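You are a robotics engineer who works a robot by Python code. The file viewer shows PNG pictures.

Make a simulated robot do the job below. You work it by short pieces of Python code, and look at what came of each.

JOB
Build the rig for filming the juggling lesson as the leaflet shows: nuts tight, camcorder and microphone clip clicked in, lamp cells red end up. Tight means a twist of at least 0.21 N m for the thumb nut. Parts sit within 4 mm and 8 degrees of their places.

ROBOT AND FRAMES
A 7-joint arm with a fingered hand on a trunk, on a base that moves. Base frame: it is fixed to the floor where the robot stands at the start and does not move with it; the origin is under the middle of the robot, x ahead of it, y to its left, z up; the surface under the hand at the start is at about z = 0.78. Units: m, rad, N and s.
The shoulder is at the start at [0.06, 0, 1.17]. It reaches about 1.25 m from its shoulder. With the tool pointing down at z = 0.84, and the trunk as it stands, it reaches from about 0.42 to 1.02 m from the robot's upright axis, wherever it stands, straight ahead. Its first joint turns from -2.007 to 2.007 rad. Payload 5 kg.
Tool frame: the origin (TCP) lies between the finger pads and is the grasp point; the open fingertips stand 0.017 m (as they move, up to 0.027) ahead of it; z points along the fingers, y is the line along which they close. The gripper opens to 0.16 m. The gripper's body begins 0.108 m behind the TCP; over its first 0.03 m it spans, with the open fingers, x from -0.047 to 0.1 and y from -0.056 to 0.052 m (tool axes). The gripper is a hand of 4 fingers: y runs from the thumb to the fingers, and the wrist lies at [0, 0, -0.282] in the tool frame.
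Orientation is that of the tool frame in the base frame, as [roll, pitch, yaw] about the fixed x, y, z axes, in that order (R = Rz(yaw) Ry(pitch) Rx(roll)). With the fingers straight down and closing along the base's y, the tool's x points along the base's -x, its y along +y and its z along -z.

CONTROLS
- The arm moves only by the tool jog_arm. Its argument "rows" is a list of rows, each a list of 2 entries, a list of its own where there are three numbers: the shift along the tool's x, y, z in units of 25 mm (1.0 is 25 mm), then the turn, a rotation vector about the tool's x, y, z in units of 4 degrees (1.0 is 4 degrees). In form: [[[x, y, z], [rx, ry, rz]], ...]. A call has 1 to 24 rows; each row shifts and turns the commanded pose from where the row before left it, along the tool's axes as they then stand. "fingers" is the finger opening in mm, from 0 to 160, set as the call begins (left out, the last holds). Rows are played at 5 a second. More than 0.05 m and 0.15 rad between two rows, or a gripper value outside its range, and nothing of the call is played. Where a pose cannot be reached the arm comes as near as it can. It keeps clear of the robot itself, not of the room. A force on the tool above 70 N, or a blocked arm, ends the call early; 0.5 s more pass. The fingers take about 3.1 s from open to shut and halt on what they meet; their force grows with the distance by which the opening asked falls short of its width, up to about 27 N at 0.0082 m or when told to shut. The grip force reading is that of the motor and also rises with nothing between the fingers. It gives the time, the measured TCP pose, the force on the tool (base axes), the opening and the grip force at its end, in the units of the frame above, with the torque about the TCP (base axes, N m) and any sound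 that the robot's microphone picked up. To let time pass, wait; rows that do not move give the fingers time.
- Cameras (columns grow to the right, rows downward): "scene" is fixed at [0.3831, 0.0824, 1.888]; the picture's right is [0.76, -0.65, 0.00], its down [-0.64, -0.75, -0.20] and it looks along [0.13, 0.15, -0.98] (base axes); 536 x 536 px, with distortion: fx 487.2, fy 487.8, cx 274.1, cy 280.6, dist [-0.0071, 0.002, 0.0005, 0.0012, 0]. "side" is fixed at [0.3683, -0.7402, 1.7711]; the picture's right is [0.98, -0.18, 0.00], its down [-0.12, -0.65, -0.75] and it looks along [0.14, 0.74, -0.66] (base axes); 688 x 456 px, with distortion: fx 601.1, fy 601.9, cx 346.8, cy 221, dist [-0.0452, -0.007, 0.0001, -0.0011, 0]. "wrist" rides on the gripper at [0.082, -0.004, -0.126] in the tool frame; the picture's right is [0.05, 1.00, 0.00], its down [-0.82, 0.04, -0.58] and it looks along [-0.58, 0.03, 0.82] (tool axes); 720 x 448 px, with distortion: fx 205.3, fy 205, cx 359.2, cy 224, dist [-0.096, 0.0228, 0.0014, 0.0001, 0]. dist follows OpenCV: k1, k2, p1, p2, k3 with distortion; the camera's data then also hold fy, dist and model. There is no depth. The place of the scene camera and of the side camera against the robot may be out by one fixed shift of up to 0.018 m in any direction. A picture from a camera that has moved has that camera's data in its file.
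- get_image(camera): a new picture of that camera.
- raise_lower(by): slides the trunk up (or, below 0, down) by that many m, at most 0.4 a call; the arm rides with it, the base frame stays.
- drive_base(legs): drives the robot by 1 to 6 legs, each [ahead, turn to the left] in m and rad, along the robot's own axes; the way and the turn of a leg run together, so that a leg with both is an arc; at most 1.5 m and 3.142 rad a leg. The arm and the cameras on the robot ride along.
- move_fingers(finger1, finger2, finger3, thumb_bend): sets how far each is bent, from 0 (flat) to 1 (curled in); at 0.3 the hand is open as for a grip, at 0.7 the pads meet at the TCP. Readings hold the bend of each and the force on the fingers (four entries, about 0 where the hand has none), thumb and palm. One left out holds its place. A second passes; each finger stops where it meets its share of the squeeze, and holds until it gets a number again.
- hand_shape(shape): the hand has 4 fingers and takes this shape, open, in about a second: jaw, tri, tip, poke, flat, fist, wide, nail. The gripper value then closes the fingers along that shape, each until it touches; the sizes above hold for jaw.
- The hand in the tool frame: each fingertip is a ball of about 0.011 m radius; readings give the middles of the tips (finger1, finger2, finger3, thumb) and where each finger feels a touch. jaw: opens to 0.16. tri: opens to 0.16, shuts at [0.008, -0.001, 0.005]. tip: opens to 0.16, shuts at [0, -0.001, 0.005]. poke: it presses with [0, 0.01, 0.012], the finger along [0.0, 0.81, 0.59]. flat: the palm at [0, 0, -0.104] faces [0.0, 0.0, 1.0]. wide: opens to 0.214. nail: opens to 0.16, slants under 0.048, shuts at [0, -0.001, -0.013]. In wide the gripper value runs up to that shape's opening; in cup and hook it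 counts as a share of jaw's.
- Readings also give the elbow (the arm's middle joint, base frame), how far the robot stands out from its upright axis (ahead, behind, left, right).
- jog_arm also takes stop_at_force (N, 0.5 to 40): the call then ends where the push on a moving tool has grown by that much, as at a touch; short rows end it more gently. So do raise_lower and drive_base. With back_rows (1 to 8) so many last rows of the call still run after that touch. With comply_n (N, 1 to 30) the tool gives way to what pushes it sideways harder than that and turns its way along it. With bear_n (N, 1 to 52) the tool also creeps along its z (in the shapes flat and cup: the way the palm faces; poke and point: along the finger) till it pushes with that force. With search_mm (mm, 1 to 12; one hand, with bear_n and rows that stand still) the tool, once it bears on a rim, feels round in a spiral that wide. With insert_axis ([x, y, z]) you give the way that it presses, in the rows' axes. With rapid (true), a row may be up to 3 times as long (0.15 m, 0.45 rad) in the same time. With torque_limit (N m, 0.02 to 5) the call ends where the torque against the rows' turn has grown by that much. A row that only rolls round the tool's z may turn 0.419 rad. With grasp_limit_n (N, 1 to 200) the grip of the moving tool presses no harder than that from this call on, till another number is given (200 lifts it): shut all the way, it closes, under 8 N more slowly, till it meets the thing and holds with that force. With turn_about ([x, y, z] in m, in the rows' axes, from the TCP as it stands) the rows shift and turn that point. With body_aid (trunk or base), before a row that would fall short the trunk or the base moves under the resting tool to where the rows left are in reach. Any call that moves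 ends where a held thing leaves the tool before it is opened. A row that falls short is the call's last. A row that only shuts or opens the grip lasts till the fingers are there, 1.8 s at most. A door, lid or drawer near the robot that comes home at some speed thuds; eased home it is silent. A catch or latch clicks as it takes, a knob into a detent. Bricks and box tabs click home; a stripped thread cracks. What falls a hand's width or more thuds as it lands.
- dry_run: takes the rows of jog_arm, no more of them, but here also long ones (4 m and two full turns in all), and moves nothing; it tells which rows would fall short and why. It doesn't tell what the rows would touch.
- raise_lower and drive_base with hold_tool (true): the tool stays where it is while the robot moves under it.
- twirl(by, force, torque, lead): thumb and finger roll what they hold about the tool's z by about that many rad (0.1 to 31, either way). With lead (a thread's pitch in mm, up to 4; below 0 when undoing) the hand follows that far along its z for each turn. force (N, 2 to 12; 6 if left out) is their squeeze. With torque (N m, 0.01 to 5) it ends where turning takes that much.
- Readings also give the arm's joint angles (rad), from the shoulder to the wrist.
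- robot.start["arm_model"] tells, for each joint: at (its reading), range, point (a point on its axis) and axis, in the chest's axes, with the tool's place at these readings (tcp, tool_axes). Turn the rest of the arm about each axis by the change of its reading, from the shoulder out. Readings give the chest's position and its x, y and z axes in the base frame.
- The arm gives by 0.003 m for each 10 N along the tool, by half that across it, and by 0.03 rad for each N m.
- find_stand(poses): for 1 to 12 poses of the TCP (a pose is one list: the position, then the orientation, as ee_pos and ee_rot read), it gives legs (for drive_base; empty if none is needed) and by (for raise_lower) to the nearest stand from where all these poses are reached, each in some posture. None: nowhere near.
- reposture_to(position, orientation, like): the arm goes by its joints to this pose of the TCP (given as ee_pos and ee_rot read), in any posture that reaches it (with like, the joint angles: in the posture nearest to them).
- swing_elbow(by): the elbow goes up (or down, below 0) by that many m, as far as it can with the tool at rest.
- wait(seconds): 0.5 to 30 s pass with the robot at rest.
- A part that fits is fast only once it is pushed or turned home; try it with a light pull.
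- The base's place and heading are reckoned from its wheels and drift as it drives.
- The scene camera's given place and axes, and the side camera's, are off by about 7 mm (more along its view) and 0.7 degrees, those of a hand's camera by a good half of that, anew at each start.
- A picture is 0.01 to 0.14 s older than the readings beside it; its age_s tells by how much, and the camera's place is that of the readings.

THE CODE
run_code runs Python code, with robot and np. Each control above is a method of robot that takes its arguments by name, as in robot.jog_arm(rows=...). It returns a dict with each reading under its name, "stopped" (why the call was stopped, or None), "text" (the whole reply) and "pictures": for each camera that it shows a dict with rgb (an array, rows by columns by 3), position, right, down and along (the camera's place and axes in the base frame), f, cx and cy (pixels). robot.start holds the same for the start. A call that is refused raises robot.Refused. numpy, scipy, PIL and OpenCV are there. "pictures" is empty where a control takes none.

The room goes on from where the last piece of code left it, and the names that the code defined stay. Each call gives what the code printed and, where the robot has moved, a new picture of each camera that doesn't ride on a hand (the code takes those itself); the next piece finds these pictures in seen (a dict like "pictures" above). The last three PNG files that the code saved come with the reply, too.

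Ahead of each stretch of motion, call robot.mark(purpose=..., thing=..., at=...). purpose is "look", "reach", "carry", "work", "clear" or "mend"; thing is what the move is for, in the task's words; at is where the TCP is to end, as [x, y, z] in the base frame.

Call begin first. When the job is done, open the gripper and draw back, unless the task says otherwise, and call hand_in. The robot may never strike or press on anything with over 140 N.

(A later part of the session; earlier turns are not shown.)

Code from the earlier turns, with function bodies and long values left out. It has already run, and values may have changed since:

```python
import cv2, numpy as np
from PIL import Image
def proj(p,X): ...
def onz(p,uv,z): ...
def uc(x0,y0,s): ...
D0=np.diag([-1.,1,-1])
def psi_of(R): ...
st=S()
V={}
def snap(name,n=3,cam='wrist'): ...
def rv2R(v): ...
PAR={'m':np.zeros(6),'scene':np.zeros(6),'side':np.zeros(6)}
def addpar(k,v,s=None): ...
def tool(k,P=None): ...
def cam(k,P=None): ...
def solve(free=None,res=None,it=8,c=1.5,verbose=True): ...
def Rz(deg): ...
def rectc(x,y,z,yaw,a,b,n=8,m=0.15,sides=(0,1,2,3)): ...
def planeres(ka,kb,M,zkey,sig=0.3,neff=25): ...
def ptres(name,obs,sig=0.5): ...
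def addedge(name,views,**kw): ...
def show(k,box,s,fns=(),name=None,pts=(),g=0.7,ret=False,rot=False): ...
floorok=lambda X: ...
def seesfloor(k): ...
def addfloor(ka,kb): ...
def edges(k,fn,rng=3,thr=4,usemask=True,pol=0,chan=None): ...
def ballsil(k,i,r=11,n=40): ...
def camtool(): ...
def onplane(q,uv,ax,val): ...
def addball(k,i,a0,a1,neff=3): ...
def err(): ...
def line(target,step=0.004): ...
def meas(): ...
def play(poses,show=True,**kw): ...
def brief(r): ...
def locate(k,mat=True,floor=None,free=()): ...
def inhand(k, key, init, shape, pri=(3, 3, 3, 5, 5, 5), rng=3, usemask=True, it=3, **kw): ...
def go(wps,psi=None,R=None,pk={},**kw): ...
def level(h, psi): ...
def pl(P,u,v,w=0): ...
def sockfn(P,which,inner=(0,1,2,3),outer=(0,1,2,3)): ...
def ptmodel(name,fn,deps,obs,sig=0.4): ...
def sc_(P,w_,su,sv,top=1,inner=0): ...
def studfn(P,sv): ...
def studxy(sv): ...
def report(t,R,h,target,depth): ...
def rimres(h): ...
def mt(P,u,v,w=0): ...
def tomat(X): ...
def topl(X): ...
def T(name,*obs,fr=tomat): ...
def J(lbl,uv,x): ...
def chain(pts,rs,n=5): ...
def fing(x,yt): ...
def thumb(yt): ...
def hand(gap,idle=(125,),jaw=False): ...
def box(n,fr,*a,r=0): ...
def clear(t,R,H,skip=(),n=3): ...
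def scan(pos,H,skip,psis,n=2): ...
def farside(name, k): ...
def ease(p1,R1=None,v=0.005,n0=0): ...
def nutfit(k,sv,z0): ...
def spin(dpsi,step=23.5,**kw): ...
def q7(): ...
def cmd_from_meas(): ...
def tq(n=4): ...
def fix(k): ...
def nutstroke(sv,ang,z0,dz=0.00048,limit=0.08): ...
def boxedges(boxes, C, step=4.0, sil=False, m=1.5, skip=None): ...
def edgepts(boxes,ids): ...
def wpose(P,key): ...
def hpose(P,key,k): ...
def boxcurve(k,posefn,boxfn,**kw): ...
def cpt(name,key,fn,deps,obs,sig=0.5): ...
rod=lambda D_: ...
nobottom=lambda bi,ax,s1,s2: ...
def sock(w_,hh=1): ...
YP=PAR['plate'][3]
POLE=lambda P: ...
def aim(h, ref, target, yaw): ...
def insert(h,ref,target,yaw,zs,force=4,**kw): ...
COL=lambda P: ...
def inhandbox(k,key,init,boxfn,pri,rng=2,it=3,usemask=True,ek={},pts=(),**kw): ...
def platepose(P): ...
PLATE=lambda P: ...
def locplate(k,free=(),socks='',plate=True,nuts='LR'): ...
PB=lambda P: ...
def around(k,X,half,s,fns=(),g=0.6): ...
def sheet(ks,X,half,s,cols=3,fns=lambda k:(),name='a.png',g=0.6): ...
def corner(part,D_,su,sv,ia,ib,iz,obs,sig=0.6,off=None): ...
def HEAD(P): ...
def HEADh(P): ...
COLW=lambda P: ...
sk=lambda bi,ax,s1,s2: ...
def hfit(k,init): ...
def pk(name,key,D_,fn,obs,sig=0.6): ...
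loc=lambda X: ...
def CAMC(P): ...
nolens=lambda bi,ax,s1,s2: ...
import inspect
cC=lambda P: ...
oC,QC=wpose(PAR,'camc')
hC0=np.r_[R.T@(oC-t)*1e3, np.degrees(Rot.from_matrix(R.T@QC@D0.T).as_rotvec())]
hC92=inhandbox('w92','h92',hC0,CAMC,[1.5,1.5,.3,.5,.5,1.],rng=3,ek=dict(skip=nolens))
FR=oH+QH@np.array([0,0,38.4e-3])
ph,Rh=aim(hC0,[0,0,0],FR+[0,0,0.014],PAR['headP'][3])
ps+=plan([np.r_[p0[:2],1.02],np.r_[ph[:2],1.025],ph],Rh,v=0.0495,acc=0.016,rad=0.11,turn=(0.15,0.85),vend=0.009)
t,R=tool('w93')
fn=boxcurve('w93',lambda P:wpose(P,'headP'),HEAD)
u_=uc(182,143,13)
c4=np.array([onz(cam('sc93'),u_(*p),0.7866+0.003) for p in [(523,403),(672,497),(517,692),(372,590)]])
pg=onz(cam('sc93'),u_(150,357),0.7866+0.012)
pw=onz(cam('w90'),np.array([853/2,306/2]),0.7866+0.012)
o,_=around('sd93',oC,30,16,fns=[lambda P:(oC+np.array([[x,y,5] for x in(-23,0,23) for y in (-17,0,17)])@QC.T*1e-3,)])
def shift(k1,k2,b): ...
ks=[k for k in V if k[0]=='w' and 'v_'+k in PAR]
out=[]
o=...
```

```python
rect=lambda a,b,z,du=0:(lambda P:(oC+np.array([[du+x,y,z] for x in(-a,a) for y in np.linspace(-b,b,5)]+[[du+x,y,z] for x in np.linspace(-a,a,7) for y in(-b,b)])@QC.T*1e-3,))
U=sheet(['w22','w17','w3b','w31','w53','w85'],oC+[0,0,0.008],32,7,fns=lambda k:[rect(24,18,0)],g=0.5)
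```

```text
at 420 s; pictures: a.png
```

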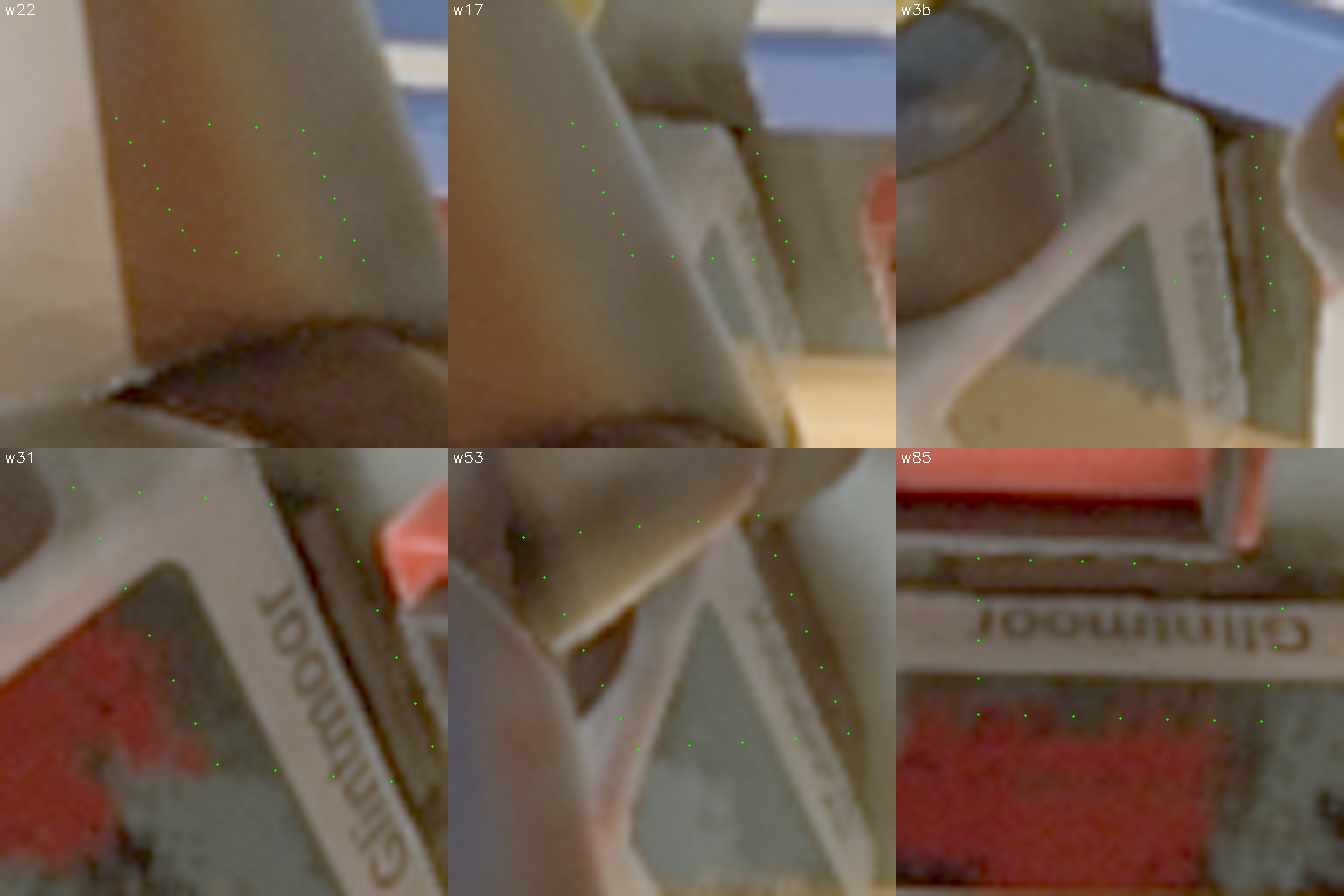

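```python
def boost(k,b,s,pts=(),lo=2,hi=80):
    x0,y0,x1,y1=b; im=V[k]['rgb'][y0:y1,x0:x1].astype(np.float32); im=cv2.resize(im,None,fx=s,fy=s,interpolation=cv2.INTER_CUBIC)
    a,c=np.percentile(im,lo),np.percentile(im,hi); o=(np.clip((im-a)/(c-a),0,1)**0.8*255).astype(np.uint8).copy()
    for X in pts:
        u=(proj(cam(k),X)-[x0,y0]+.5)*s-.5; cv2.circle(o,(int(u[0]),int(u[1])),2,(0,255,0),-1)
    return o
W_=lambda *p:oC+QC@np.array(p)*1e-3
pts=[W_(x,18,z) for x in(-24,0,24) for z in (0,)]
A=boost('w85',(326,240,406,270),16,pts,2,60); B=boost('w86',(326,224,406,254),16,pts,2,60)
Image.fromarray(np.vstack([A,B])).save('a.png')
Image.fromarray(np.hstack([boost('w31',(180,195,225,255),15,pts,2,70),boost('w3b',(165,235,210,295),15,pts,2,70)])).save('b.png')
```

```text
at 420 s; pictures: a.png, b.png
```

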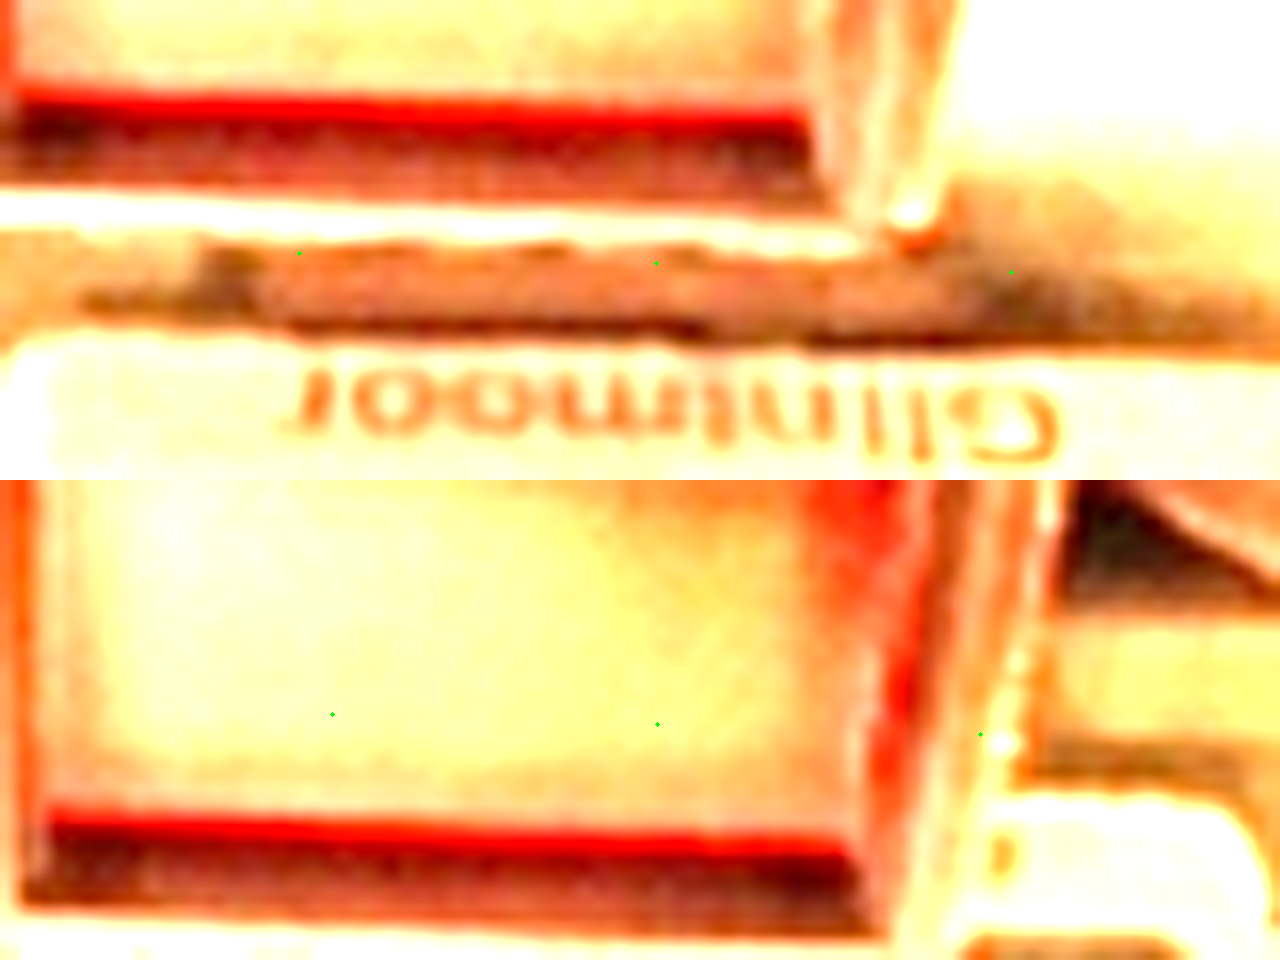

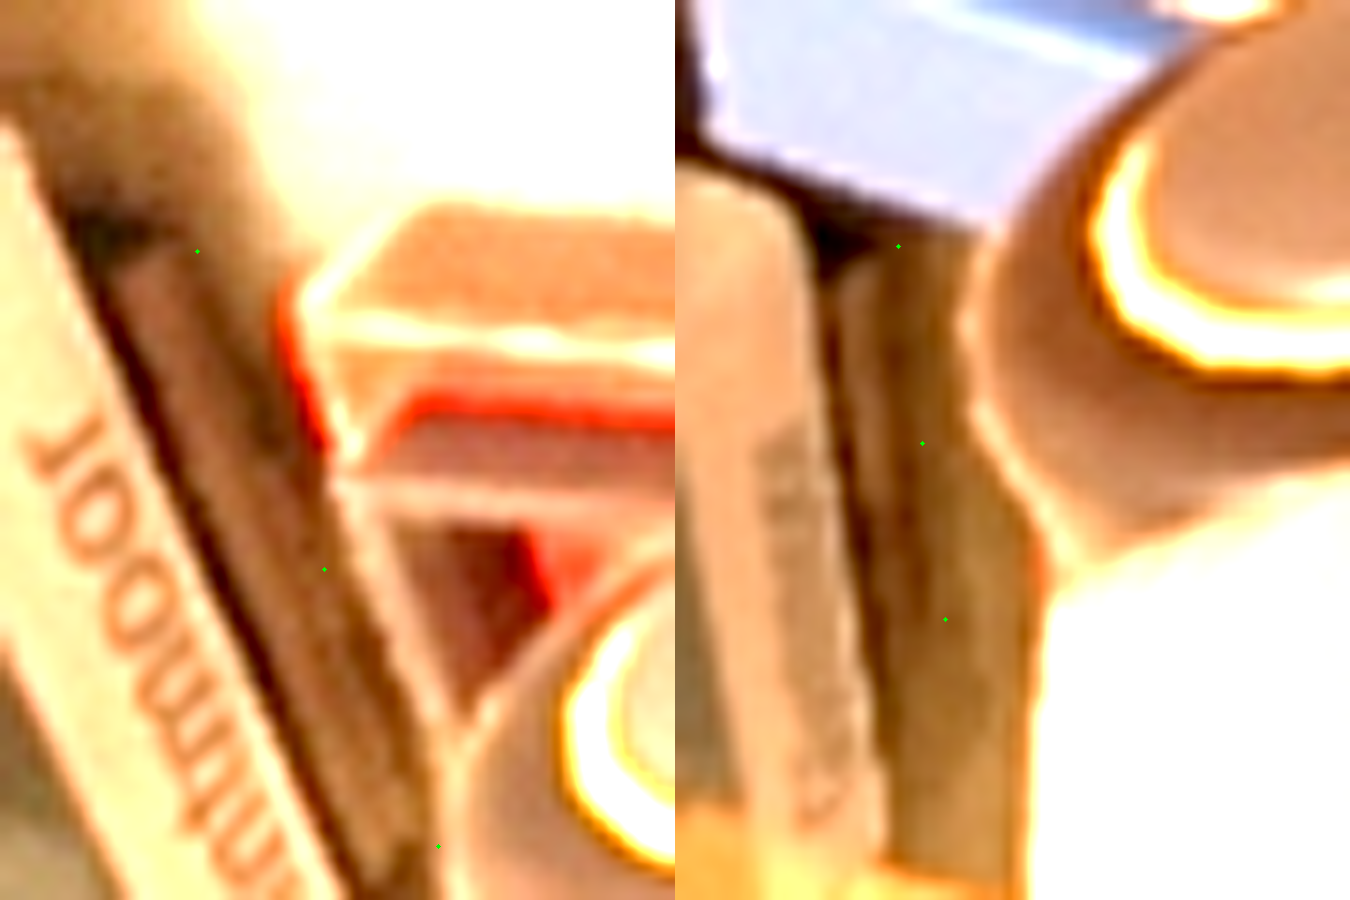

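```python
fix('w93'); hC=hC0.copy(); REFC=[-2.6,0,0]
p,R=aim(hC,REFC,FR,PAR['headP'][3]); print((p-st.p)*1e3)
robot.mark(purpose='work',thing='camcorder',at=list(p-[0,0,0.0075]))
r,p=insert(hC,REFC,FR,PAR['headP'][3],[7,4,1.5,-1,-3,-5,-7,-9,-11],force=6)
snap('w94'); locplate('w94'); t,R=tool('w94'); 
def foot(t,R,h,ref,target,Qt=None):
    Q=R@rv2R(np.radians(h[3:]))@D0; c=t+R@h[:3]*1e-3+Q@np.array(ref)*1e-3
    print('ref-target (u,v,w) mm',((c-target)@Rz(YP)*1e3).round(1),'tilt',np.degrees(Q[:2,2]).round(1),'yaw',np.degrees(np.arctan2(Q[1,0],Q[0,0])).round(1),'tcp-cmd',((t-st.p)*1e3).round(1))
foot(t,R,hC,REFC,FR)
addpar('h94',hC,1)
fn=boxcurve('w94',lambda P:hpose(P,'h94','w94'),CAMC,skip=nolens)
show('w94',(180,20,540,330),3.5,fns=[fn],name='a.png');
snap('sd94',3,'side'); o,_=around('sd94',FR+[0,0,0.02],60,9); Image.fromarray(o).save('b.png')
```

```text
[  3.4848   1.6724 -14.1713]
t=422.4 pos=[ 0.6935 -0.0582  0.9503] psi=16.36 tilt=[-0.01  0.45] F=[-1.2, -0.6, -2.7] T=[-0.05, 0.05, 0.0] gap=0.0534 grip=26.9 ff=[8.8, 8.6, 8.8, 0.0, 26.3, 0.0] || touch: [[0.0302, 0.0294, 0.0058], [0.0004, 0.0296, 0.0058], [-0.0299, 0.0297, 0.0064], [-0.0009, -0.0296, 0.0042]] | heard: snap | stopped in row 10: the force on the tool changed by as much as was asked; the commanded pose now lies on the row's line, as far along as the tool got
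depth mm 6.8
ref-target (u,v,w) mm [ 1.2  0.9 -6. ] tilt [-0.   0.1] yaw 16.5 tcp-cmd [0.9 1.3 0.8]
at 422 s; pictures: scene, side, a.png, b.png
```

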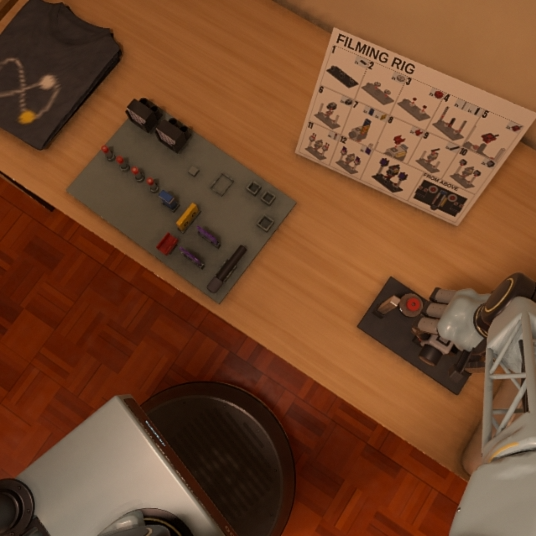

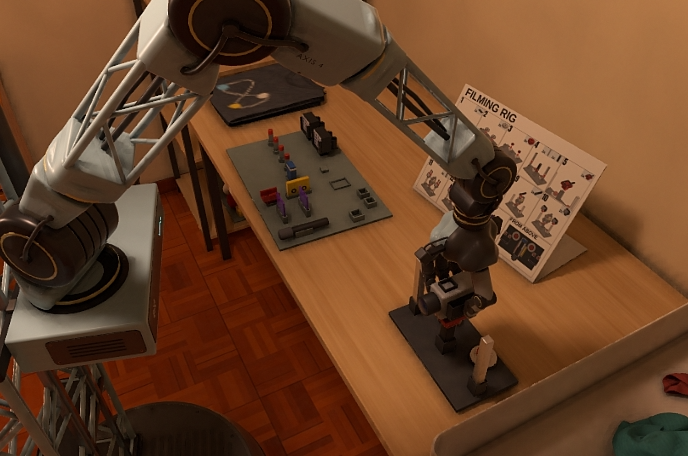

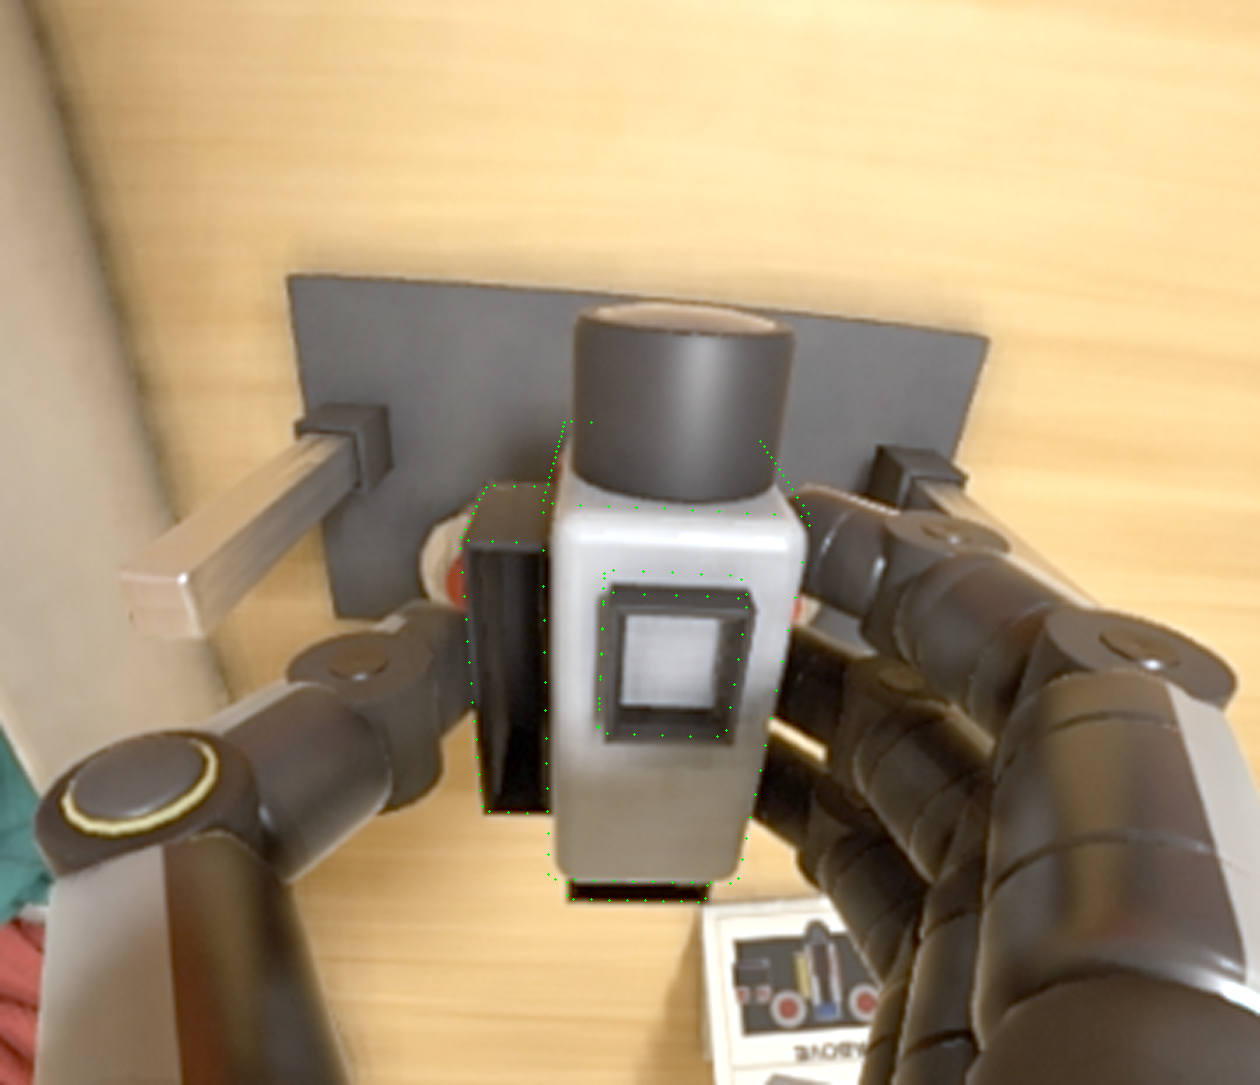

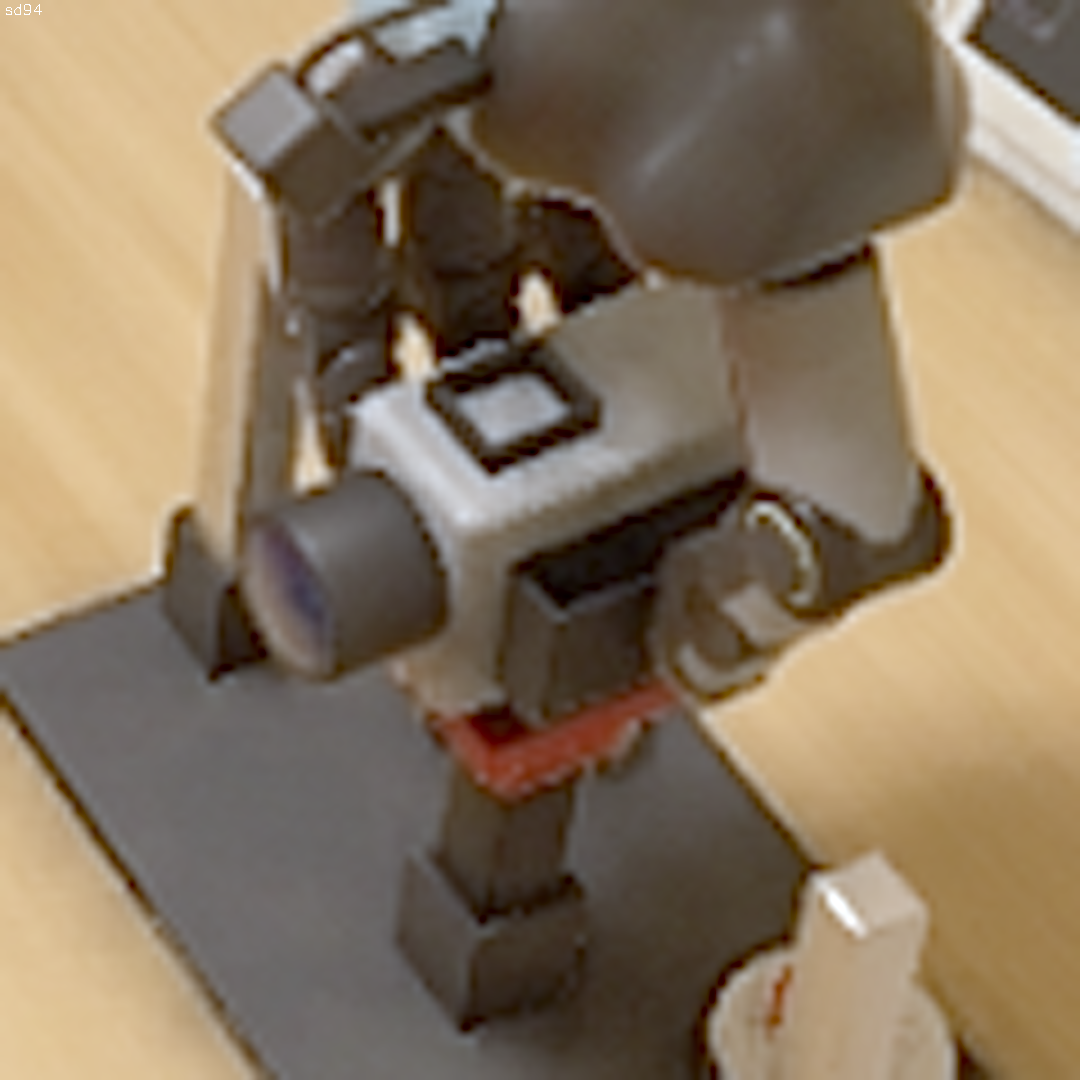

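```python
robot.mark(purpose='work',thing='camcorder',at=list(st.p))
p0=st.p.copy(); z0=meas()[2]
r=play([(p0-[0,0,z],st.R) for z in (0.002,0.004,0.005,0.005,0.005)]); print(round((meas()[2]-z0)*1e3,1))
r=play([(p0+[0,0,z],st.R) for z in (-0.002,0.001,0.003,0.003,0.003,0.003)]); print(round((meas()[2]-z0)*1e3,1))
snap('sd95',3,'side'); o,_=around('sd95',FR+[0,0,0.0],40,8); o2,_=around('sd94',FR+[0,0,0.0],40,8); Image.fromarray(np.hstack([o2,o])).save('b.png')
```

```text
t=423.4 pos=[ 0.6945 -0.0582  0.9508] psi=16.54 tilt=[0.   0.39] F=[-1.3, -0.4, 7.1] T=[-0.01, 0.13, 0.0] gap=0.0535 grip=26.8 ff=[9.2, 8.7, 9.0, 0.1, 27.4, 0.1] || mean force: [-1.74, -0.47, 6.95] | touch: [[0.0302, 0.0287, 0.0058], [0.0005, 0.0286, 0.0063], [-0.0299, 0.0283, 0.006], [0.0002, -0.0296, 0.0041]]
-0.1
t=424.7 pos=[ 0.6954 -0.059   0.9546] psi=16.54 tilt=[0.   0.39] F=[-1.5, 0.0, -2.8] T=[-0.03, 0.08, 0.0] gap=0.0534 grip=27.1 ff=[9.0, 8.7, 8.8, 0.0, 26.3, 0.0] || mean force: [-1.15, -0.26, -4.02] | touch: [[0.0299, 0.0294, 0.0061], [-0.0004, 0.0293, 0.0058], [-0.0302, 0.0294, 0.006], [0.0004, -0.0299, 0.0039]]
3.4
at 425 s; pictures: scene, side, b.png
```

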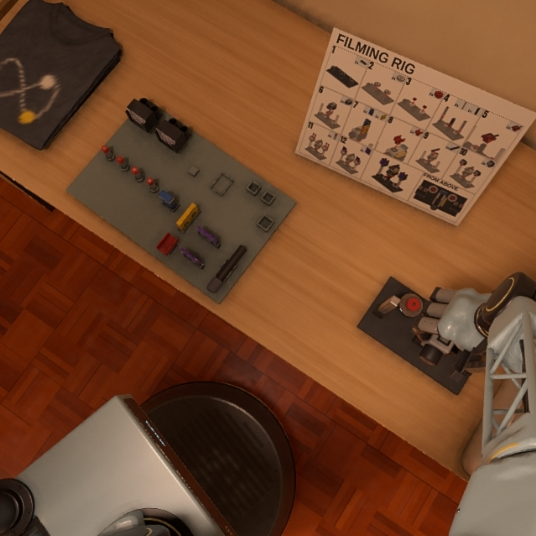

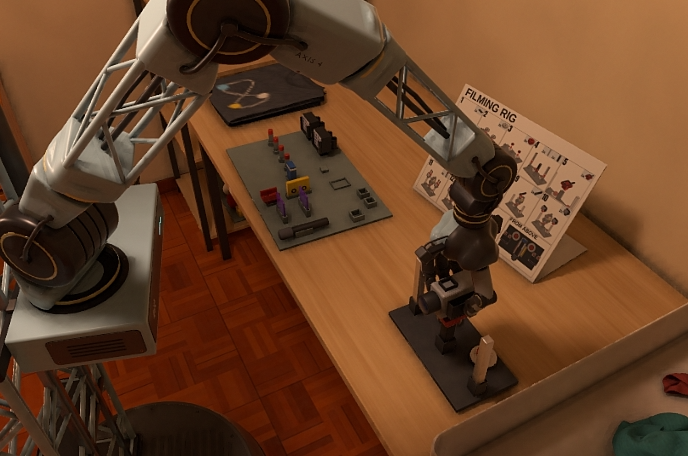

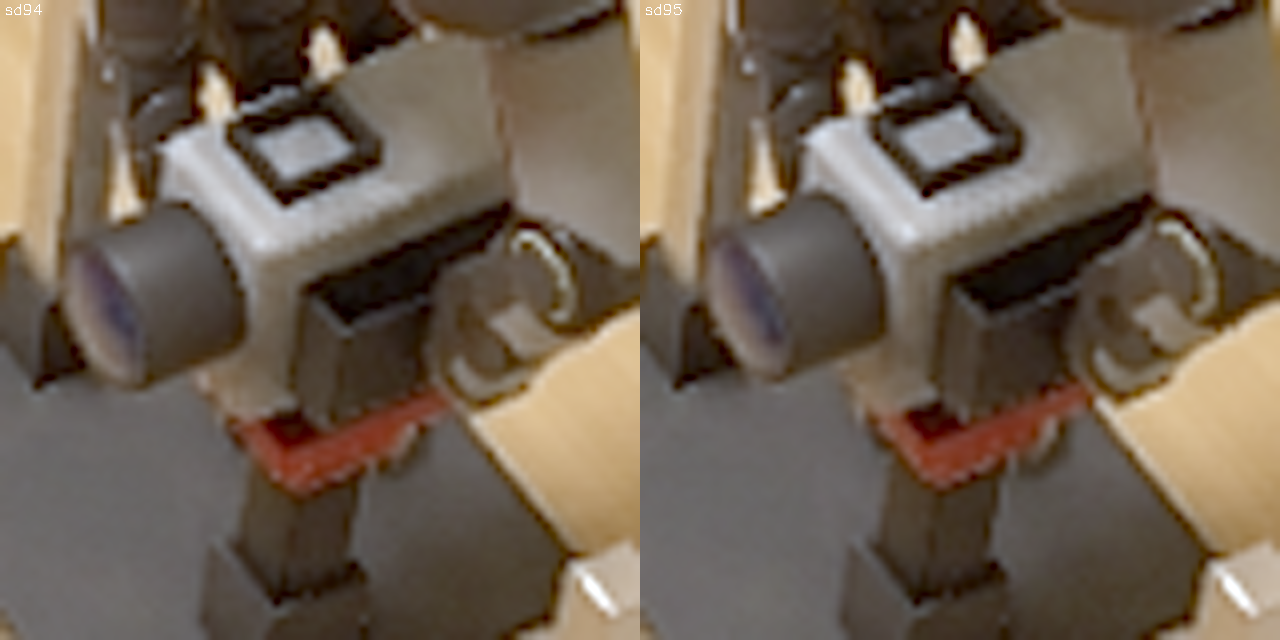

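```python
robot.mark(purpose='work',thing='camcorder',at=list(p0))
d=Rz(YP)@np.array([-1.5,-0.5,0])*1e-3; R1=Rz(-0.8)@st.R
r=play([(p0+d*f+[0,0,z],R1) for f,z in ((0.7,0.001),(1,-0.001),(1,-0.002),(1,-0.002),(1,-0.002))])
snap('w95'); locplate('w95'); t,R=tool('w95'); foot(t,R,hC,REFC,FR)
XB=mt(PAR,-30,5,45); print(XB)
XB=XB*1e-3 if np.abs(XB).max()>10 else XB
U=sheet(['w90','w91','w52','w53','w84','w28'],XB-[0,0,0.01],44,5,g=0.7)
```

```text
t=425.8 pos=[ 0.6924 -0.0588  0.9508] psi=15.56 tilt=[0.06 0.65] F=[-0.7, -0.8, -0.2] T=[0.01, 0.02, 0.03] gap=0.0534 grip=27.4 ff=[8.7, 8.7, 9.0, 0.0, 26.4, 0.0] || mean force: [-0.47, 0.07, -0.09] | touch: [[0.0301, 0.0287, 0.0055], [0.0001, 0.0298, 0.0061], [-0.03, 0.0292, 0.0064], [-0.0006, -0.0303, 0.0035]]
ref-target (u,v,w) mm [-0.   0.7 -6.3] tilt [-0.1 -0.1] yaw 15.7 tcp-cmd [1.  1.4 2.5]
[457.1294 549.2894 831.862 ]
at 426 s; pictures: scene, side, a.png
```

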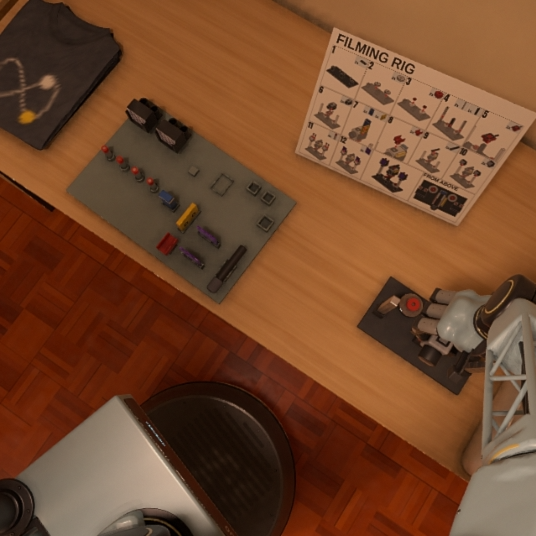

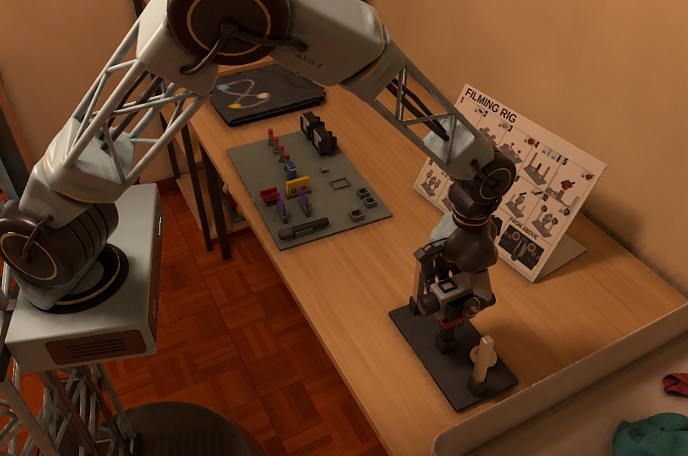

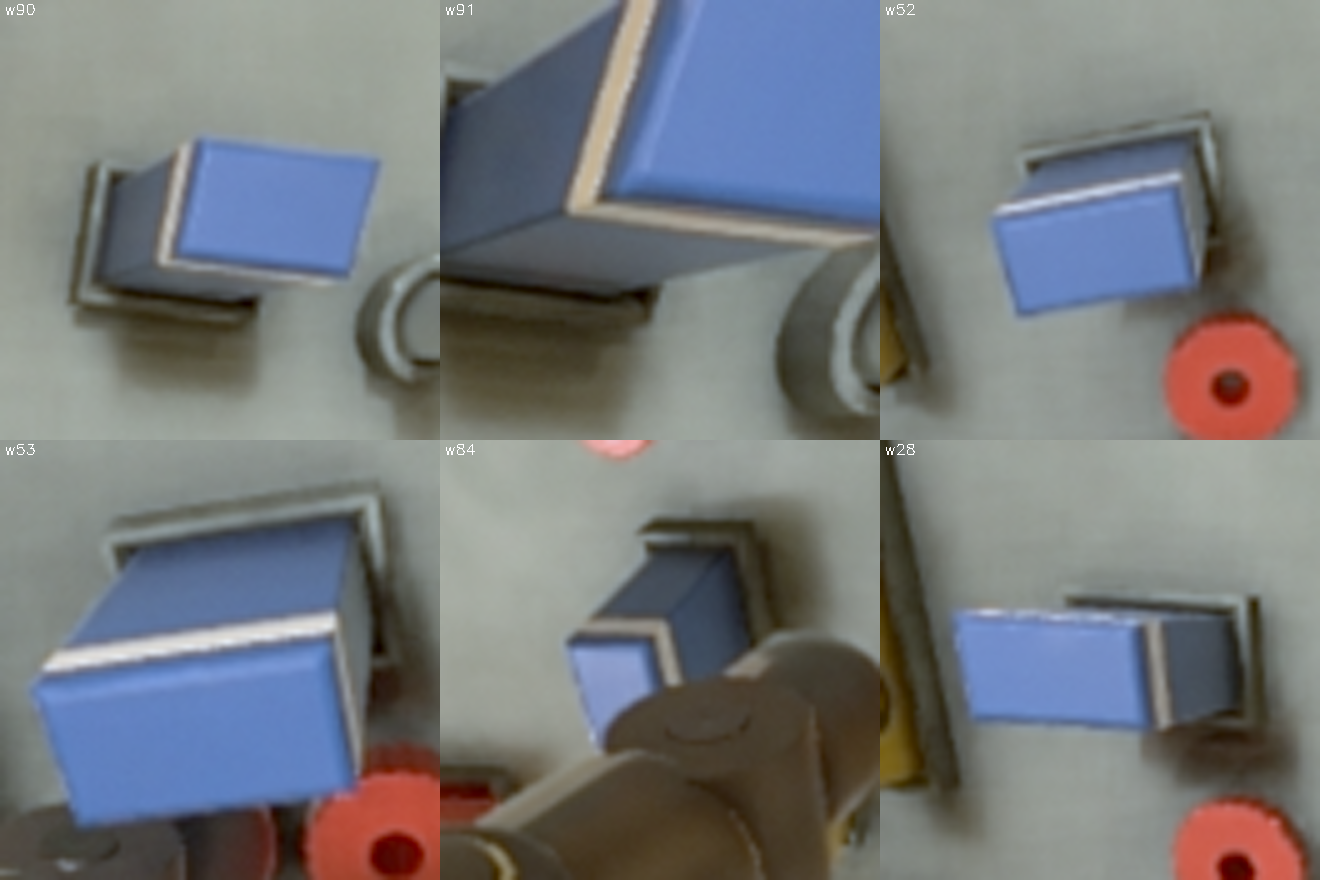

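```python
addpar('batt',[*mt(PAR,-30,5,0),13.7,0,0],[50,50,0.05,5,0.3,0.3]); addpar('battD',[8,15,52])
BATT=lambda P:[(-P['battD'][0],P['battD'][0],-P['battD'][1],P['battD'][1],0,P['battD'][2])]
pk('b0','batt','battD',lambda D:[-D[0],-D[1],D[2]],{'w90':(197,138),'w52':(993,217),'w53':(33,688),'w28':(955,615)})
pk('b1','batt','battD',lambda D:[-D[0],D[1],D[2]],{'w90':(381,160),'w52':(1180,186),'w53':(333,640),'w28':(1142,622),'w84':(570,641)})
pk('b2','batt','battD',lambda D:[D[0],D[1],D[2]],{'w90':(349,277),'w52':(1194,287),'w53':(355,787),'w28':(1146,729),'w84':(649,642)})
pk('b3','batt','battD',lambda D:[D[0],-D[1],D[2]],{'w90':(177,258),'w52':(1018,317),'w53':(76,828),'w28':(972,720),'w91':(607,194)})
solve(free=['batt','battD']); print(PAR['batt'],tomat(PAR['batt'][:3]*1e-3),PAR['battD'],solve.sd)
U=sheet(['w90','w91','w52','w53','w84','w28'],XB-[0,0,0.01],44,5,g=0.7,fns=lambda k:[boxcurve(k,lambda P:wpose(P,'batt'),BATT)],name='b.png')
XK=mt(PAR,-35,-54.5,30)*1e-3
U=sheet(['w90','w77','w52','w53','w84','w28'],XK,55,4,g=0.7)
```

```text
rms(sig) 0.88 38
[457.1535 549.8085 786.862   13.9317  -0.0005  -0.0356] [-29.8534   5.4985   0.    ] [ 7.9093 15.0233 55.0591] {'batt': array([0.3024, 0.2951, 0.05  , 0.3458, 0.2868, 0.295 ]), 'battD': array([0.0999, 0.1126, 0.2498])}
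at 426 s; pictures: b.png, a.png
```

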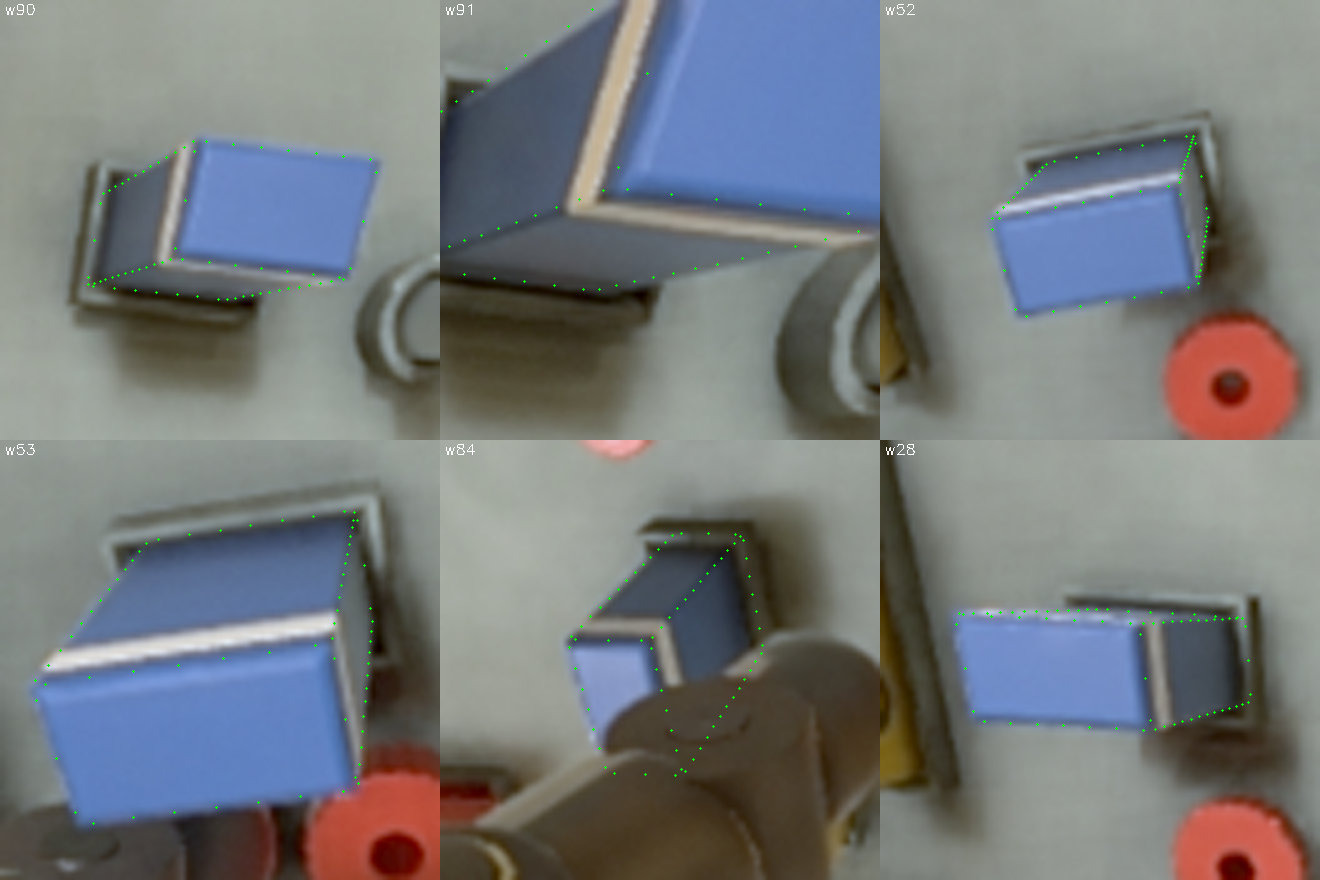

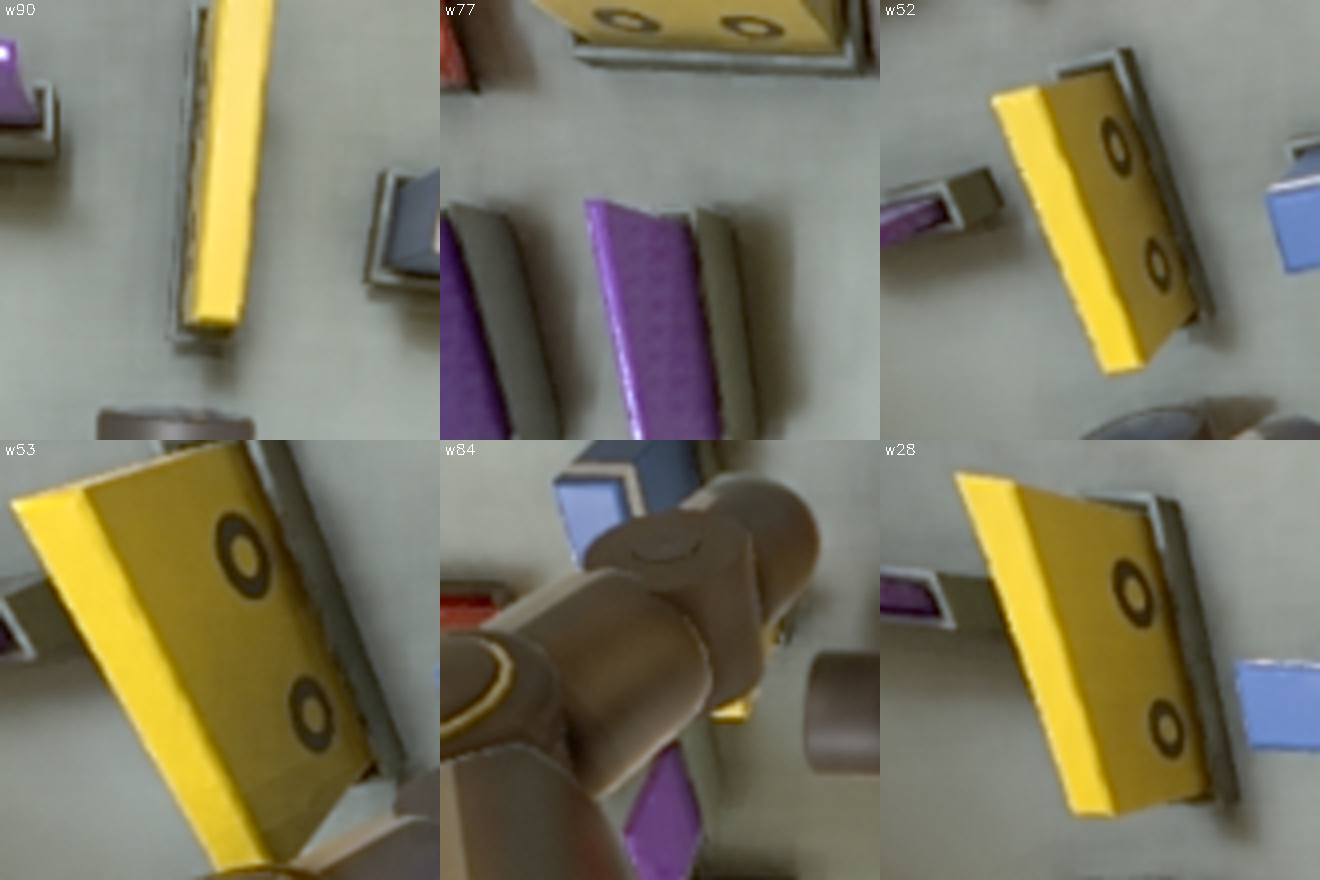

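```python
addpar('cass',[*mt(PAR,-35,-54.5,0),13.7,0,0],[50,50,0.05,5,0.5,0.3]); addpar('cassD',[30,5,48])
CASS=lambda P:[(-P['cassD'][0],P['cassD'][0],-P['cassD'][1],P['cassD'][1],0,P['cassD'][2])]
pk('k0','cass','cassD',lambda D:[-D[0],-D[1],D[2]],{'w52':(990,100),'w53':(10,502),'w28':(954,473)})
pk('k1','cass','cassD',lambda D:[-D[0],D[1],D[2]],{'w52':(1038,87),'w53':(86,487),'w28':(1014,479)})
pk('k2','cass','cassD',lambda D:[D[0],D[1],D[2]],{'w90':(241,322),'w52':(1143,367),'w28':(1113,816)})
pk('k3','cass','cassD',lambda D:[D[0],-D[1],D[2]],{'w90':(193,318),'w52':(1105,375),'w28':(1072,813)})
solve(free=['cass','cassD']); print(PAR['cass'],tomat(PAR['cass'][:3]*1e-3),PAR['cassD'],solve.sd)
U=sheet(['w90','w91','w52','w53','w80','w28'],XK,55,4,g=0.7,fns=lambda k:[boxcurve(k,lambda P:wpose(P,'cass'),CASS)],name='b.png')
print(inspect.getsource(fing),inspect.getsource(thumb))
def vis(X,dmax=400):
    out=[]
    for k in V:
        if k[0]!='w' or 'v_'+k not in PAR: continue
        c=cam(k); d=(c['position']-X)@Rz(13.7)*1e3; uv=proj(c,X)
        if 5<uv[0]<715 and 5<uv[1]<340 and np.linalg.norm(d)<dmax: out.append((k,d.round(0).tolist(),uv.round(0).tolist()))
    return out
XM=mt(PAR,-112,-58,20)*1e-3
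for o in vis(XM): print(o)
```

```text
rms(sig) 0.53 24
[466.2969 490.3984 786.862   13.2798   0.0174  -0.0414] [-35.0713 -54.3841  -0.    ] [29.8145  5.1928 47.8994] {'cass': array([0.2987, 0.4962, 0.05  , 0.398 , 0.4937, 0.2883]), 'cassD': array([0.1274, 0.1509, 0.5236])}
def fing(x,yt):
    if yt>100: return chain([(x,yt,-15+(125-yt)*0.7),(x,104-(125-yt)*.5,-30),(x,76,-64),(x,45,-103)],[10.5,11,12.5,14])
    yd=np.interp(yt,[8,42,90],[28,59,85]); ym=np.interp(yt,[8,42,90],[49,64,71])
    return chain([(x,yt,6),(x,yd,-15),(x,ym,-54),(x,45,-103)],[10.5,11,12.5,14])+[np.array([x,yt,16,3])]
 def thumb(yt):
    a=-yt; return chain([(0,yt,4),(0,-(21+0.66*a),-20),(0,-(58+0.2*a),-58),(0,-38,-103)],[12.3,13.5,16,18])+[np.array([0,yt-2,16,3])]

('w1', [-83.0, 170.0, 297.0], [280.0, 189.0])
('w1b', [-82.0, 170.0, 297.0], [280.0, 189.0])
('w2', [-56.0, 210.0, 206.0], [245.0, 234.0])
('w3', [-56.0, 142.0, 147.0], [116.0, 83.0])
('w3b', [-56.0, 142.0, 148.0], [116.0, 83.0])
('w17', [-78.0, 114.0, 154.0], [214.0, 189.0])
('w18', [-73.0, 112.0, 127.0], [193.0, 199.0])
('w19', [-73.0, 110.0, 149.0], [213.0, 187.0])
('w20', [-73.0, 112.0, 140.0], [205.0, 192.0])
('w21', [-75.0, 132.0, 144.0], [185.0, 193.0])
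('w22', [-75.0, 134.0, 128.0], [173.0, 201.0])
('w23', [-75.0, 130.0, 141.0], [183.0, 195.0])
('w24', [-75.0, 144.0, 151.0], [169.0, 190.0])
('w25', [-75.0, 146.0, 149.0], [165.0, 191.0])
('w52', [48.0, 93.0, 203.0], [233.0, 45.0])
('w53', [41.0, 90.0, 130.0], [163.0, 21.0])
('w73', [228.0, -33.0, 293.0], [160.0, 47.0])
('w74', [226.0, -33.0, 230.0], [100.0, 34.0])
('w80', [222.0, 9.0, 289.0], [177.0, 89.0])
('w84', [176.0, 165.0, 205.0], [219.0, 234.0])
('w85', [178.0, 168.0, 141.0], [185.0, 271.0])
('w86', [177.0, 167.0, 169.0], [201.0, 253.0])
at 426 s; pictures: b.png
```

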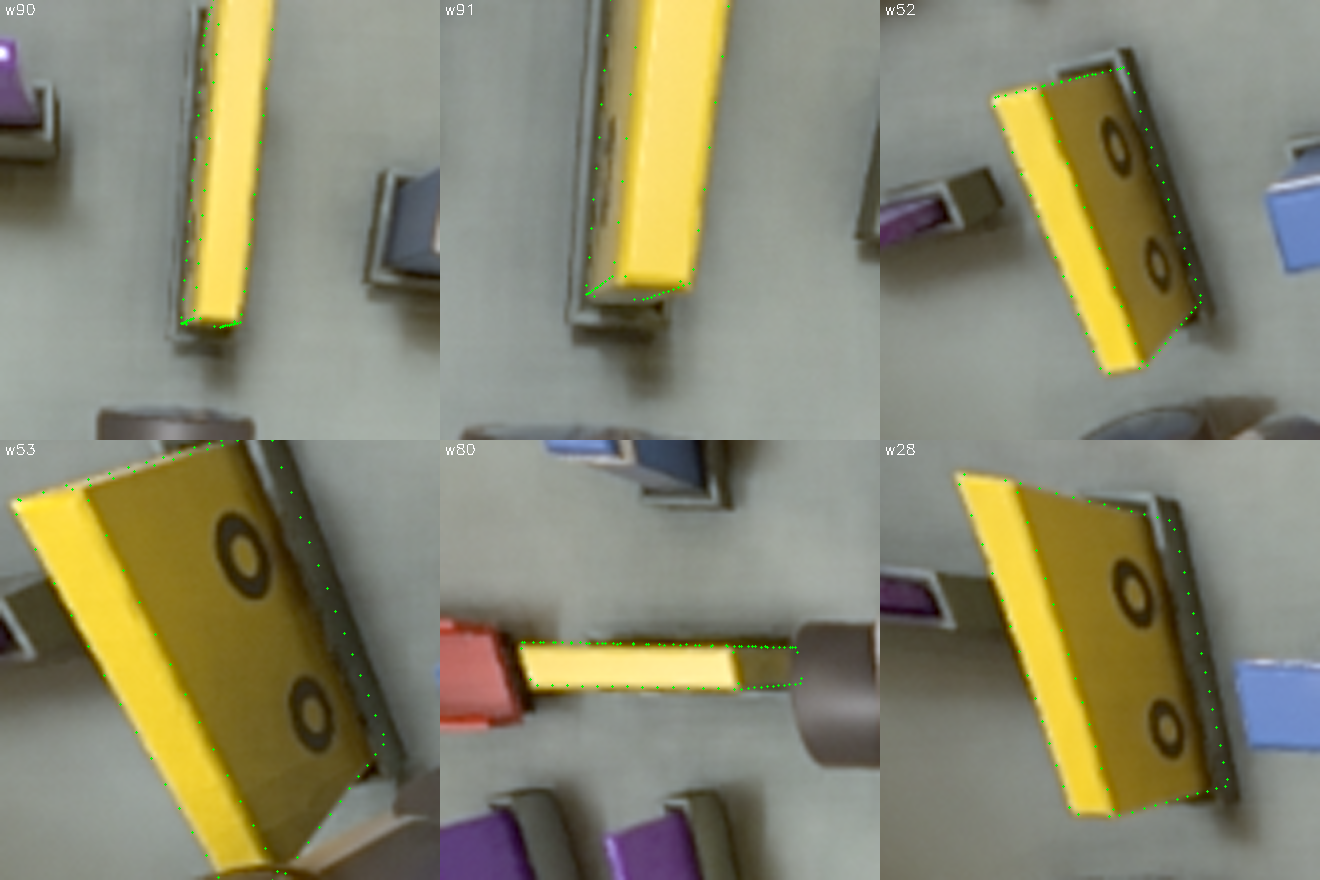

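```python
UM=sheet(['w17','w18','w3b','w52','w53','w74'],XM,44,5,g=0.7,name='a.png')
XF=mt(PAR,-45,-122,35)*1e-3
for o in vis(XF,330): print(o)
UF=sheet(['w90','w77','w52','w53','w80','w74'],XF,55,4,g=0.7,name='b.png')
```

```text
('w17', [-145.0, 178.0, 139.0], [167.0, 256.0])
('w18', [-140.0, 176.0, 112.0], [143.0, 274.0])
('w19', [-140.0, 174.0, 134.0], [164.0, 257.0])
('w20', [-140.0, 176.0, 125.0], [156.0, 264.0])
('w21', [-142.0, 196.0, 129.0], [140.0, 262.0])
('w22', [-142.0, 198.0, 113.0], [128.0, 273.0])
('w23', [-142.0, 194.0, 126.0], [138.0, 266.0])
('w24', [-142.0, 208.0, 136.0], [125.0, 260.0])
('w25', [-142.0, 210.0, 134.0], [122.0, 262.0])
('w28', [-1.0, 218.0, 207.0], [101.0, 66.0])
('w29', [-2.0, 217.0, 190.0], [73.0, 63.0])
('w52', [-20.0, 157.0, 188.0], [196.0, 149.0])
('w53', [-26.0, 154.0, 115.0], [127.0, 180.0])
('w73', [161.0, 31.0, 278.0], [227.0, 111.0])
('w74', [159.0, 31.0, 215.0], [197.0, 122.0])
('w77', [105.0, -1.0, 234.0], [251.0, 84.0])
('w80', [155.0, 73.0, 274.0], [236.0, 145.0])
('w84', [109.0, 229.0, 190.0], [275.0, 277.0])
('w85', [111.0, 232.0, 126.0], [255.0, 321.0])
('w86', [110.0, 231.0, 154.0], [264.0, 300.0])
('w90', [46.0, 48.0, 225.0], [304.0, 22.0])
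at 426 s; pictures: a.png, b.png
```

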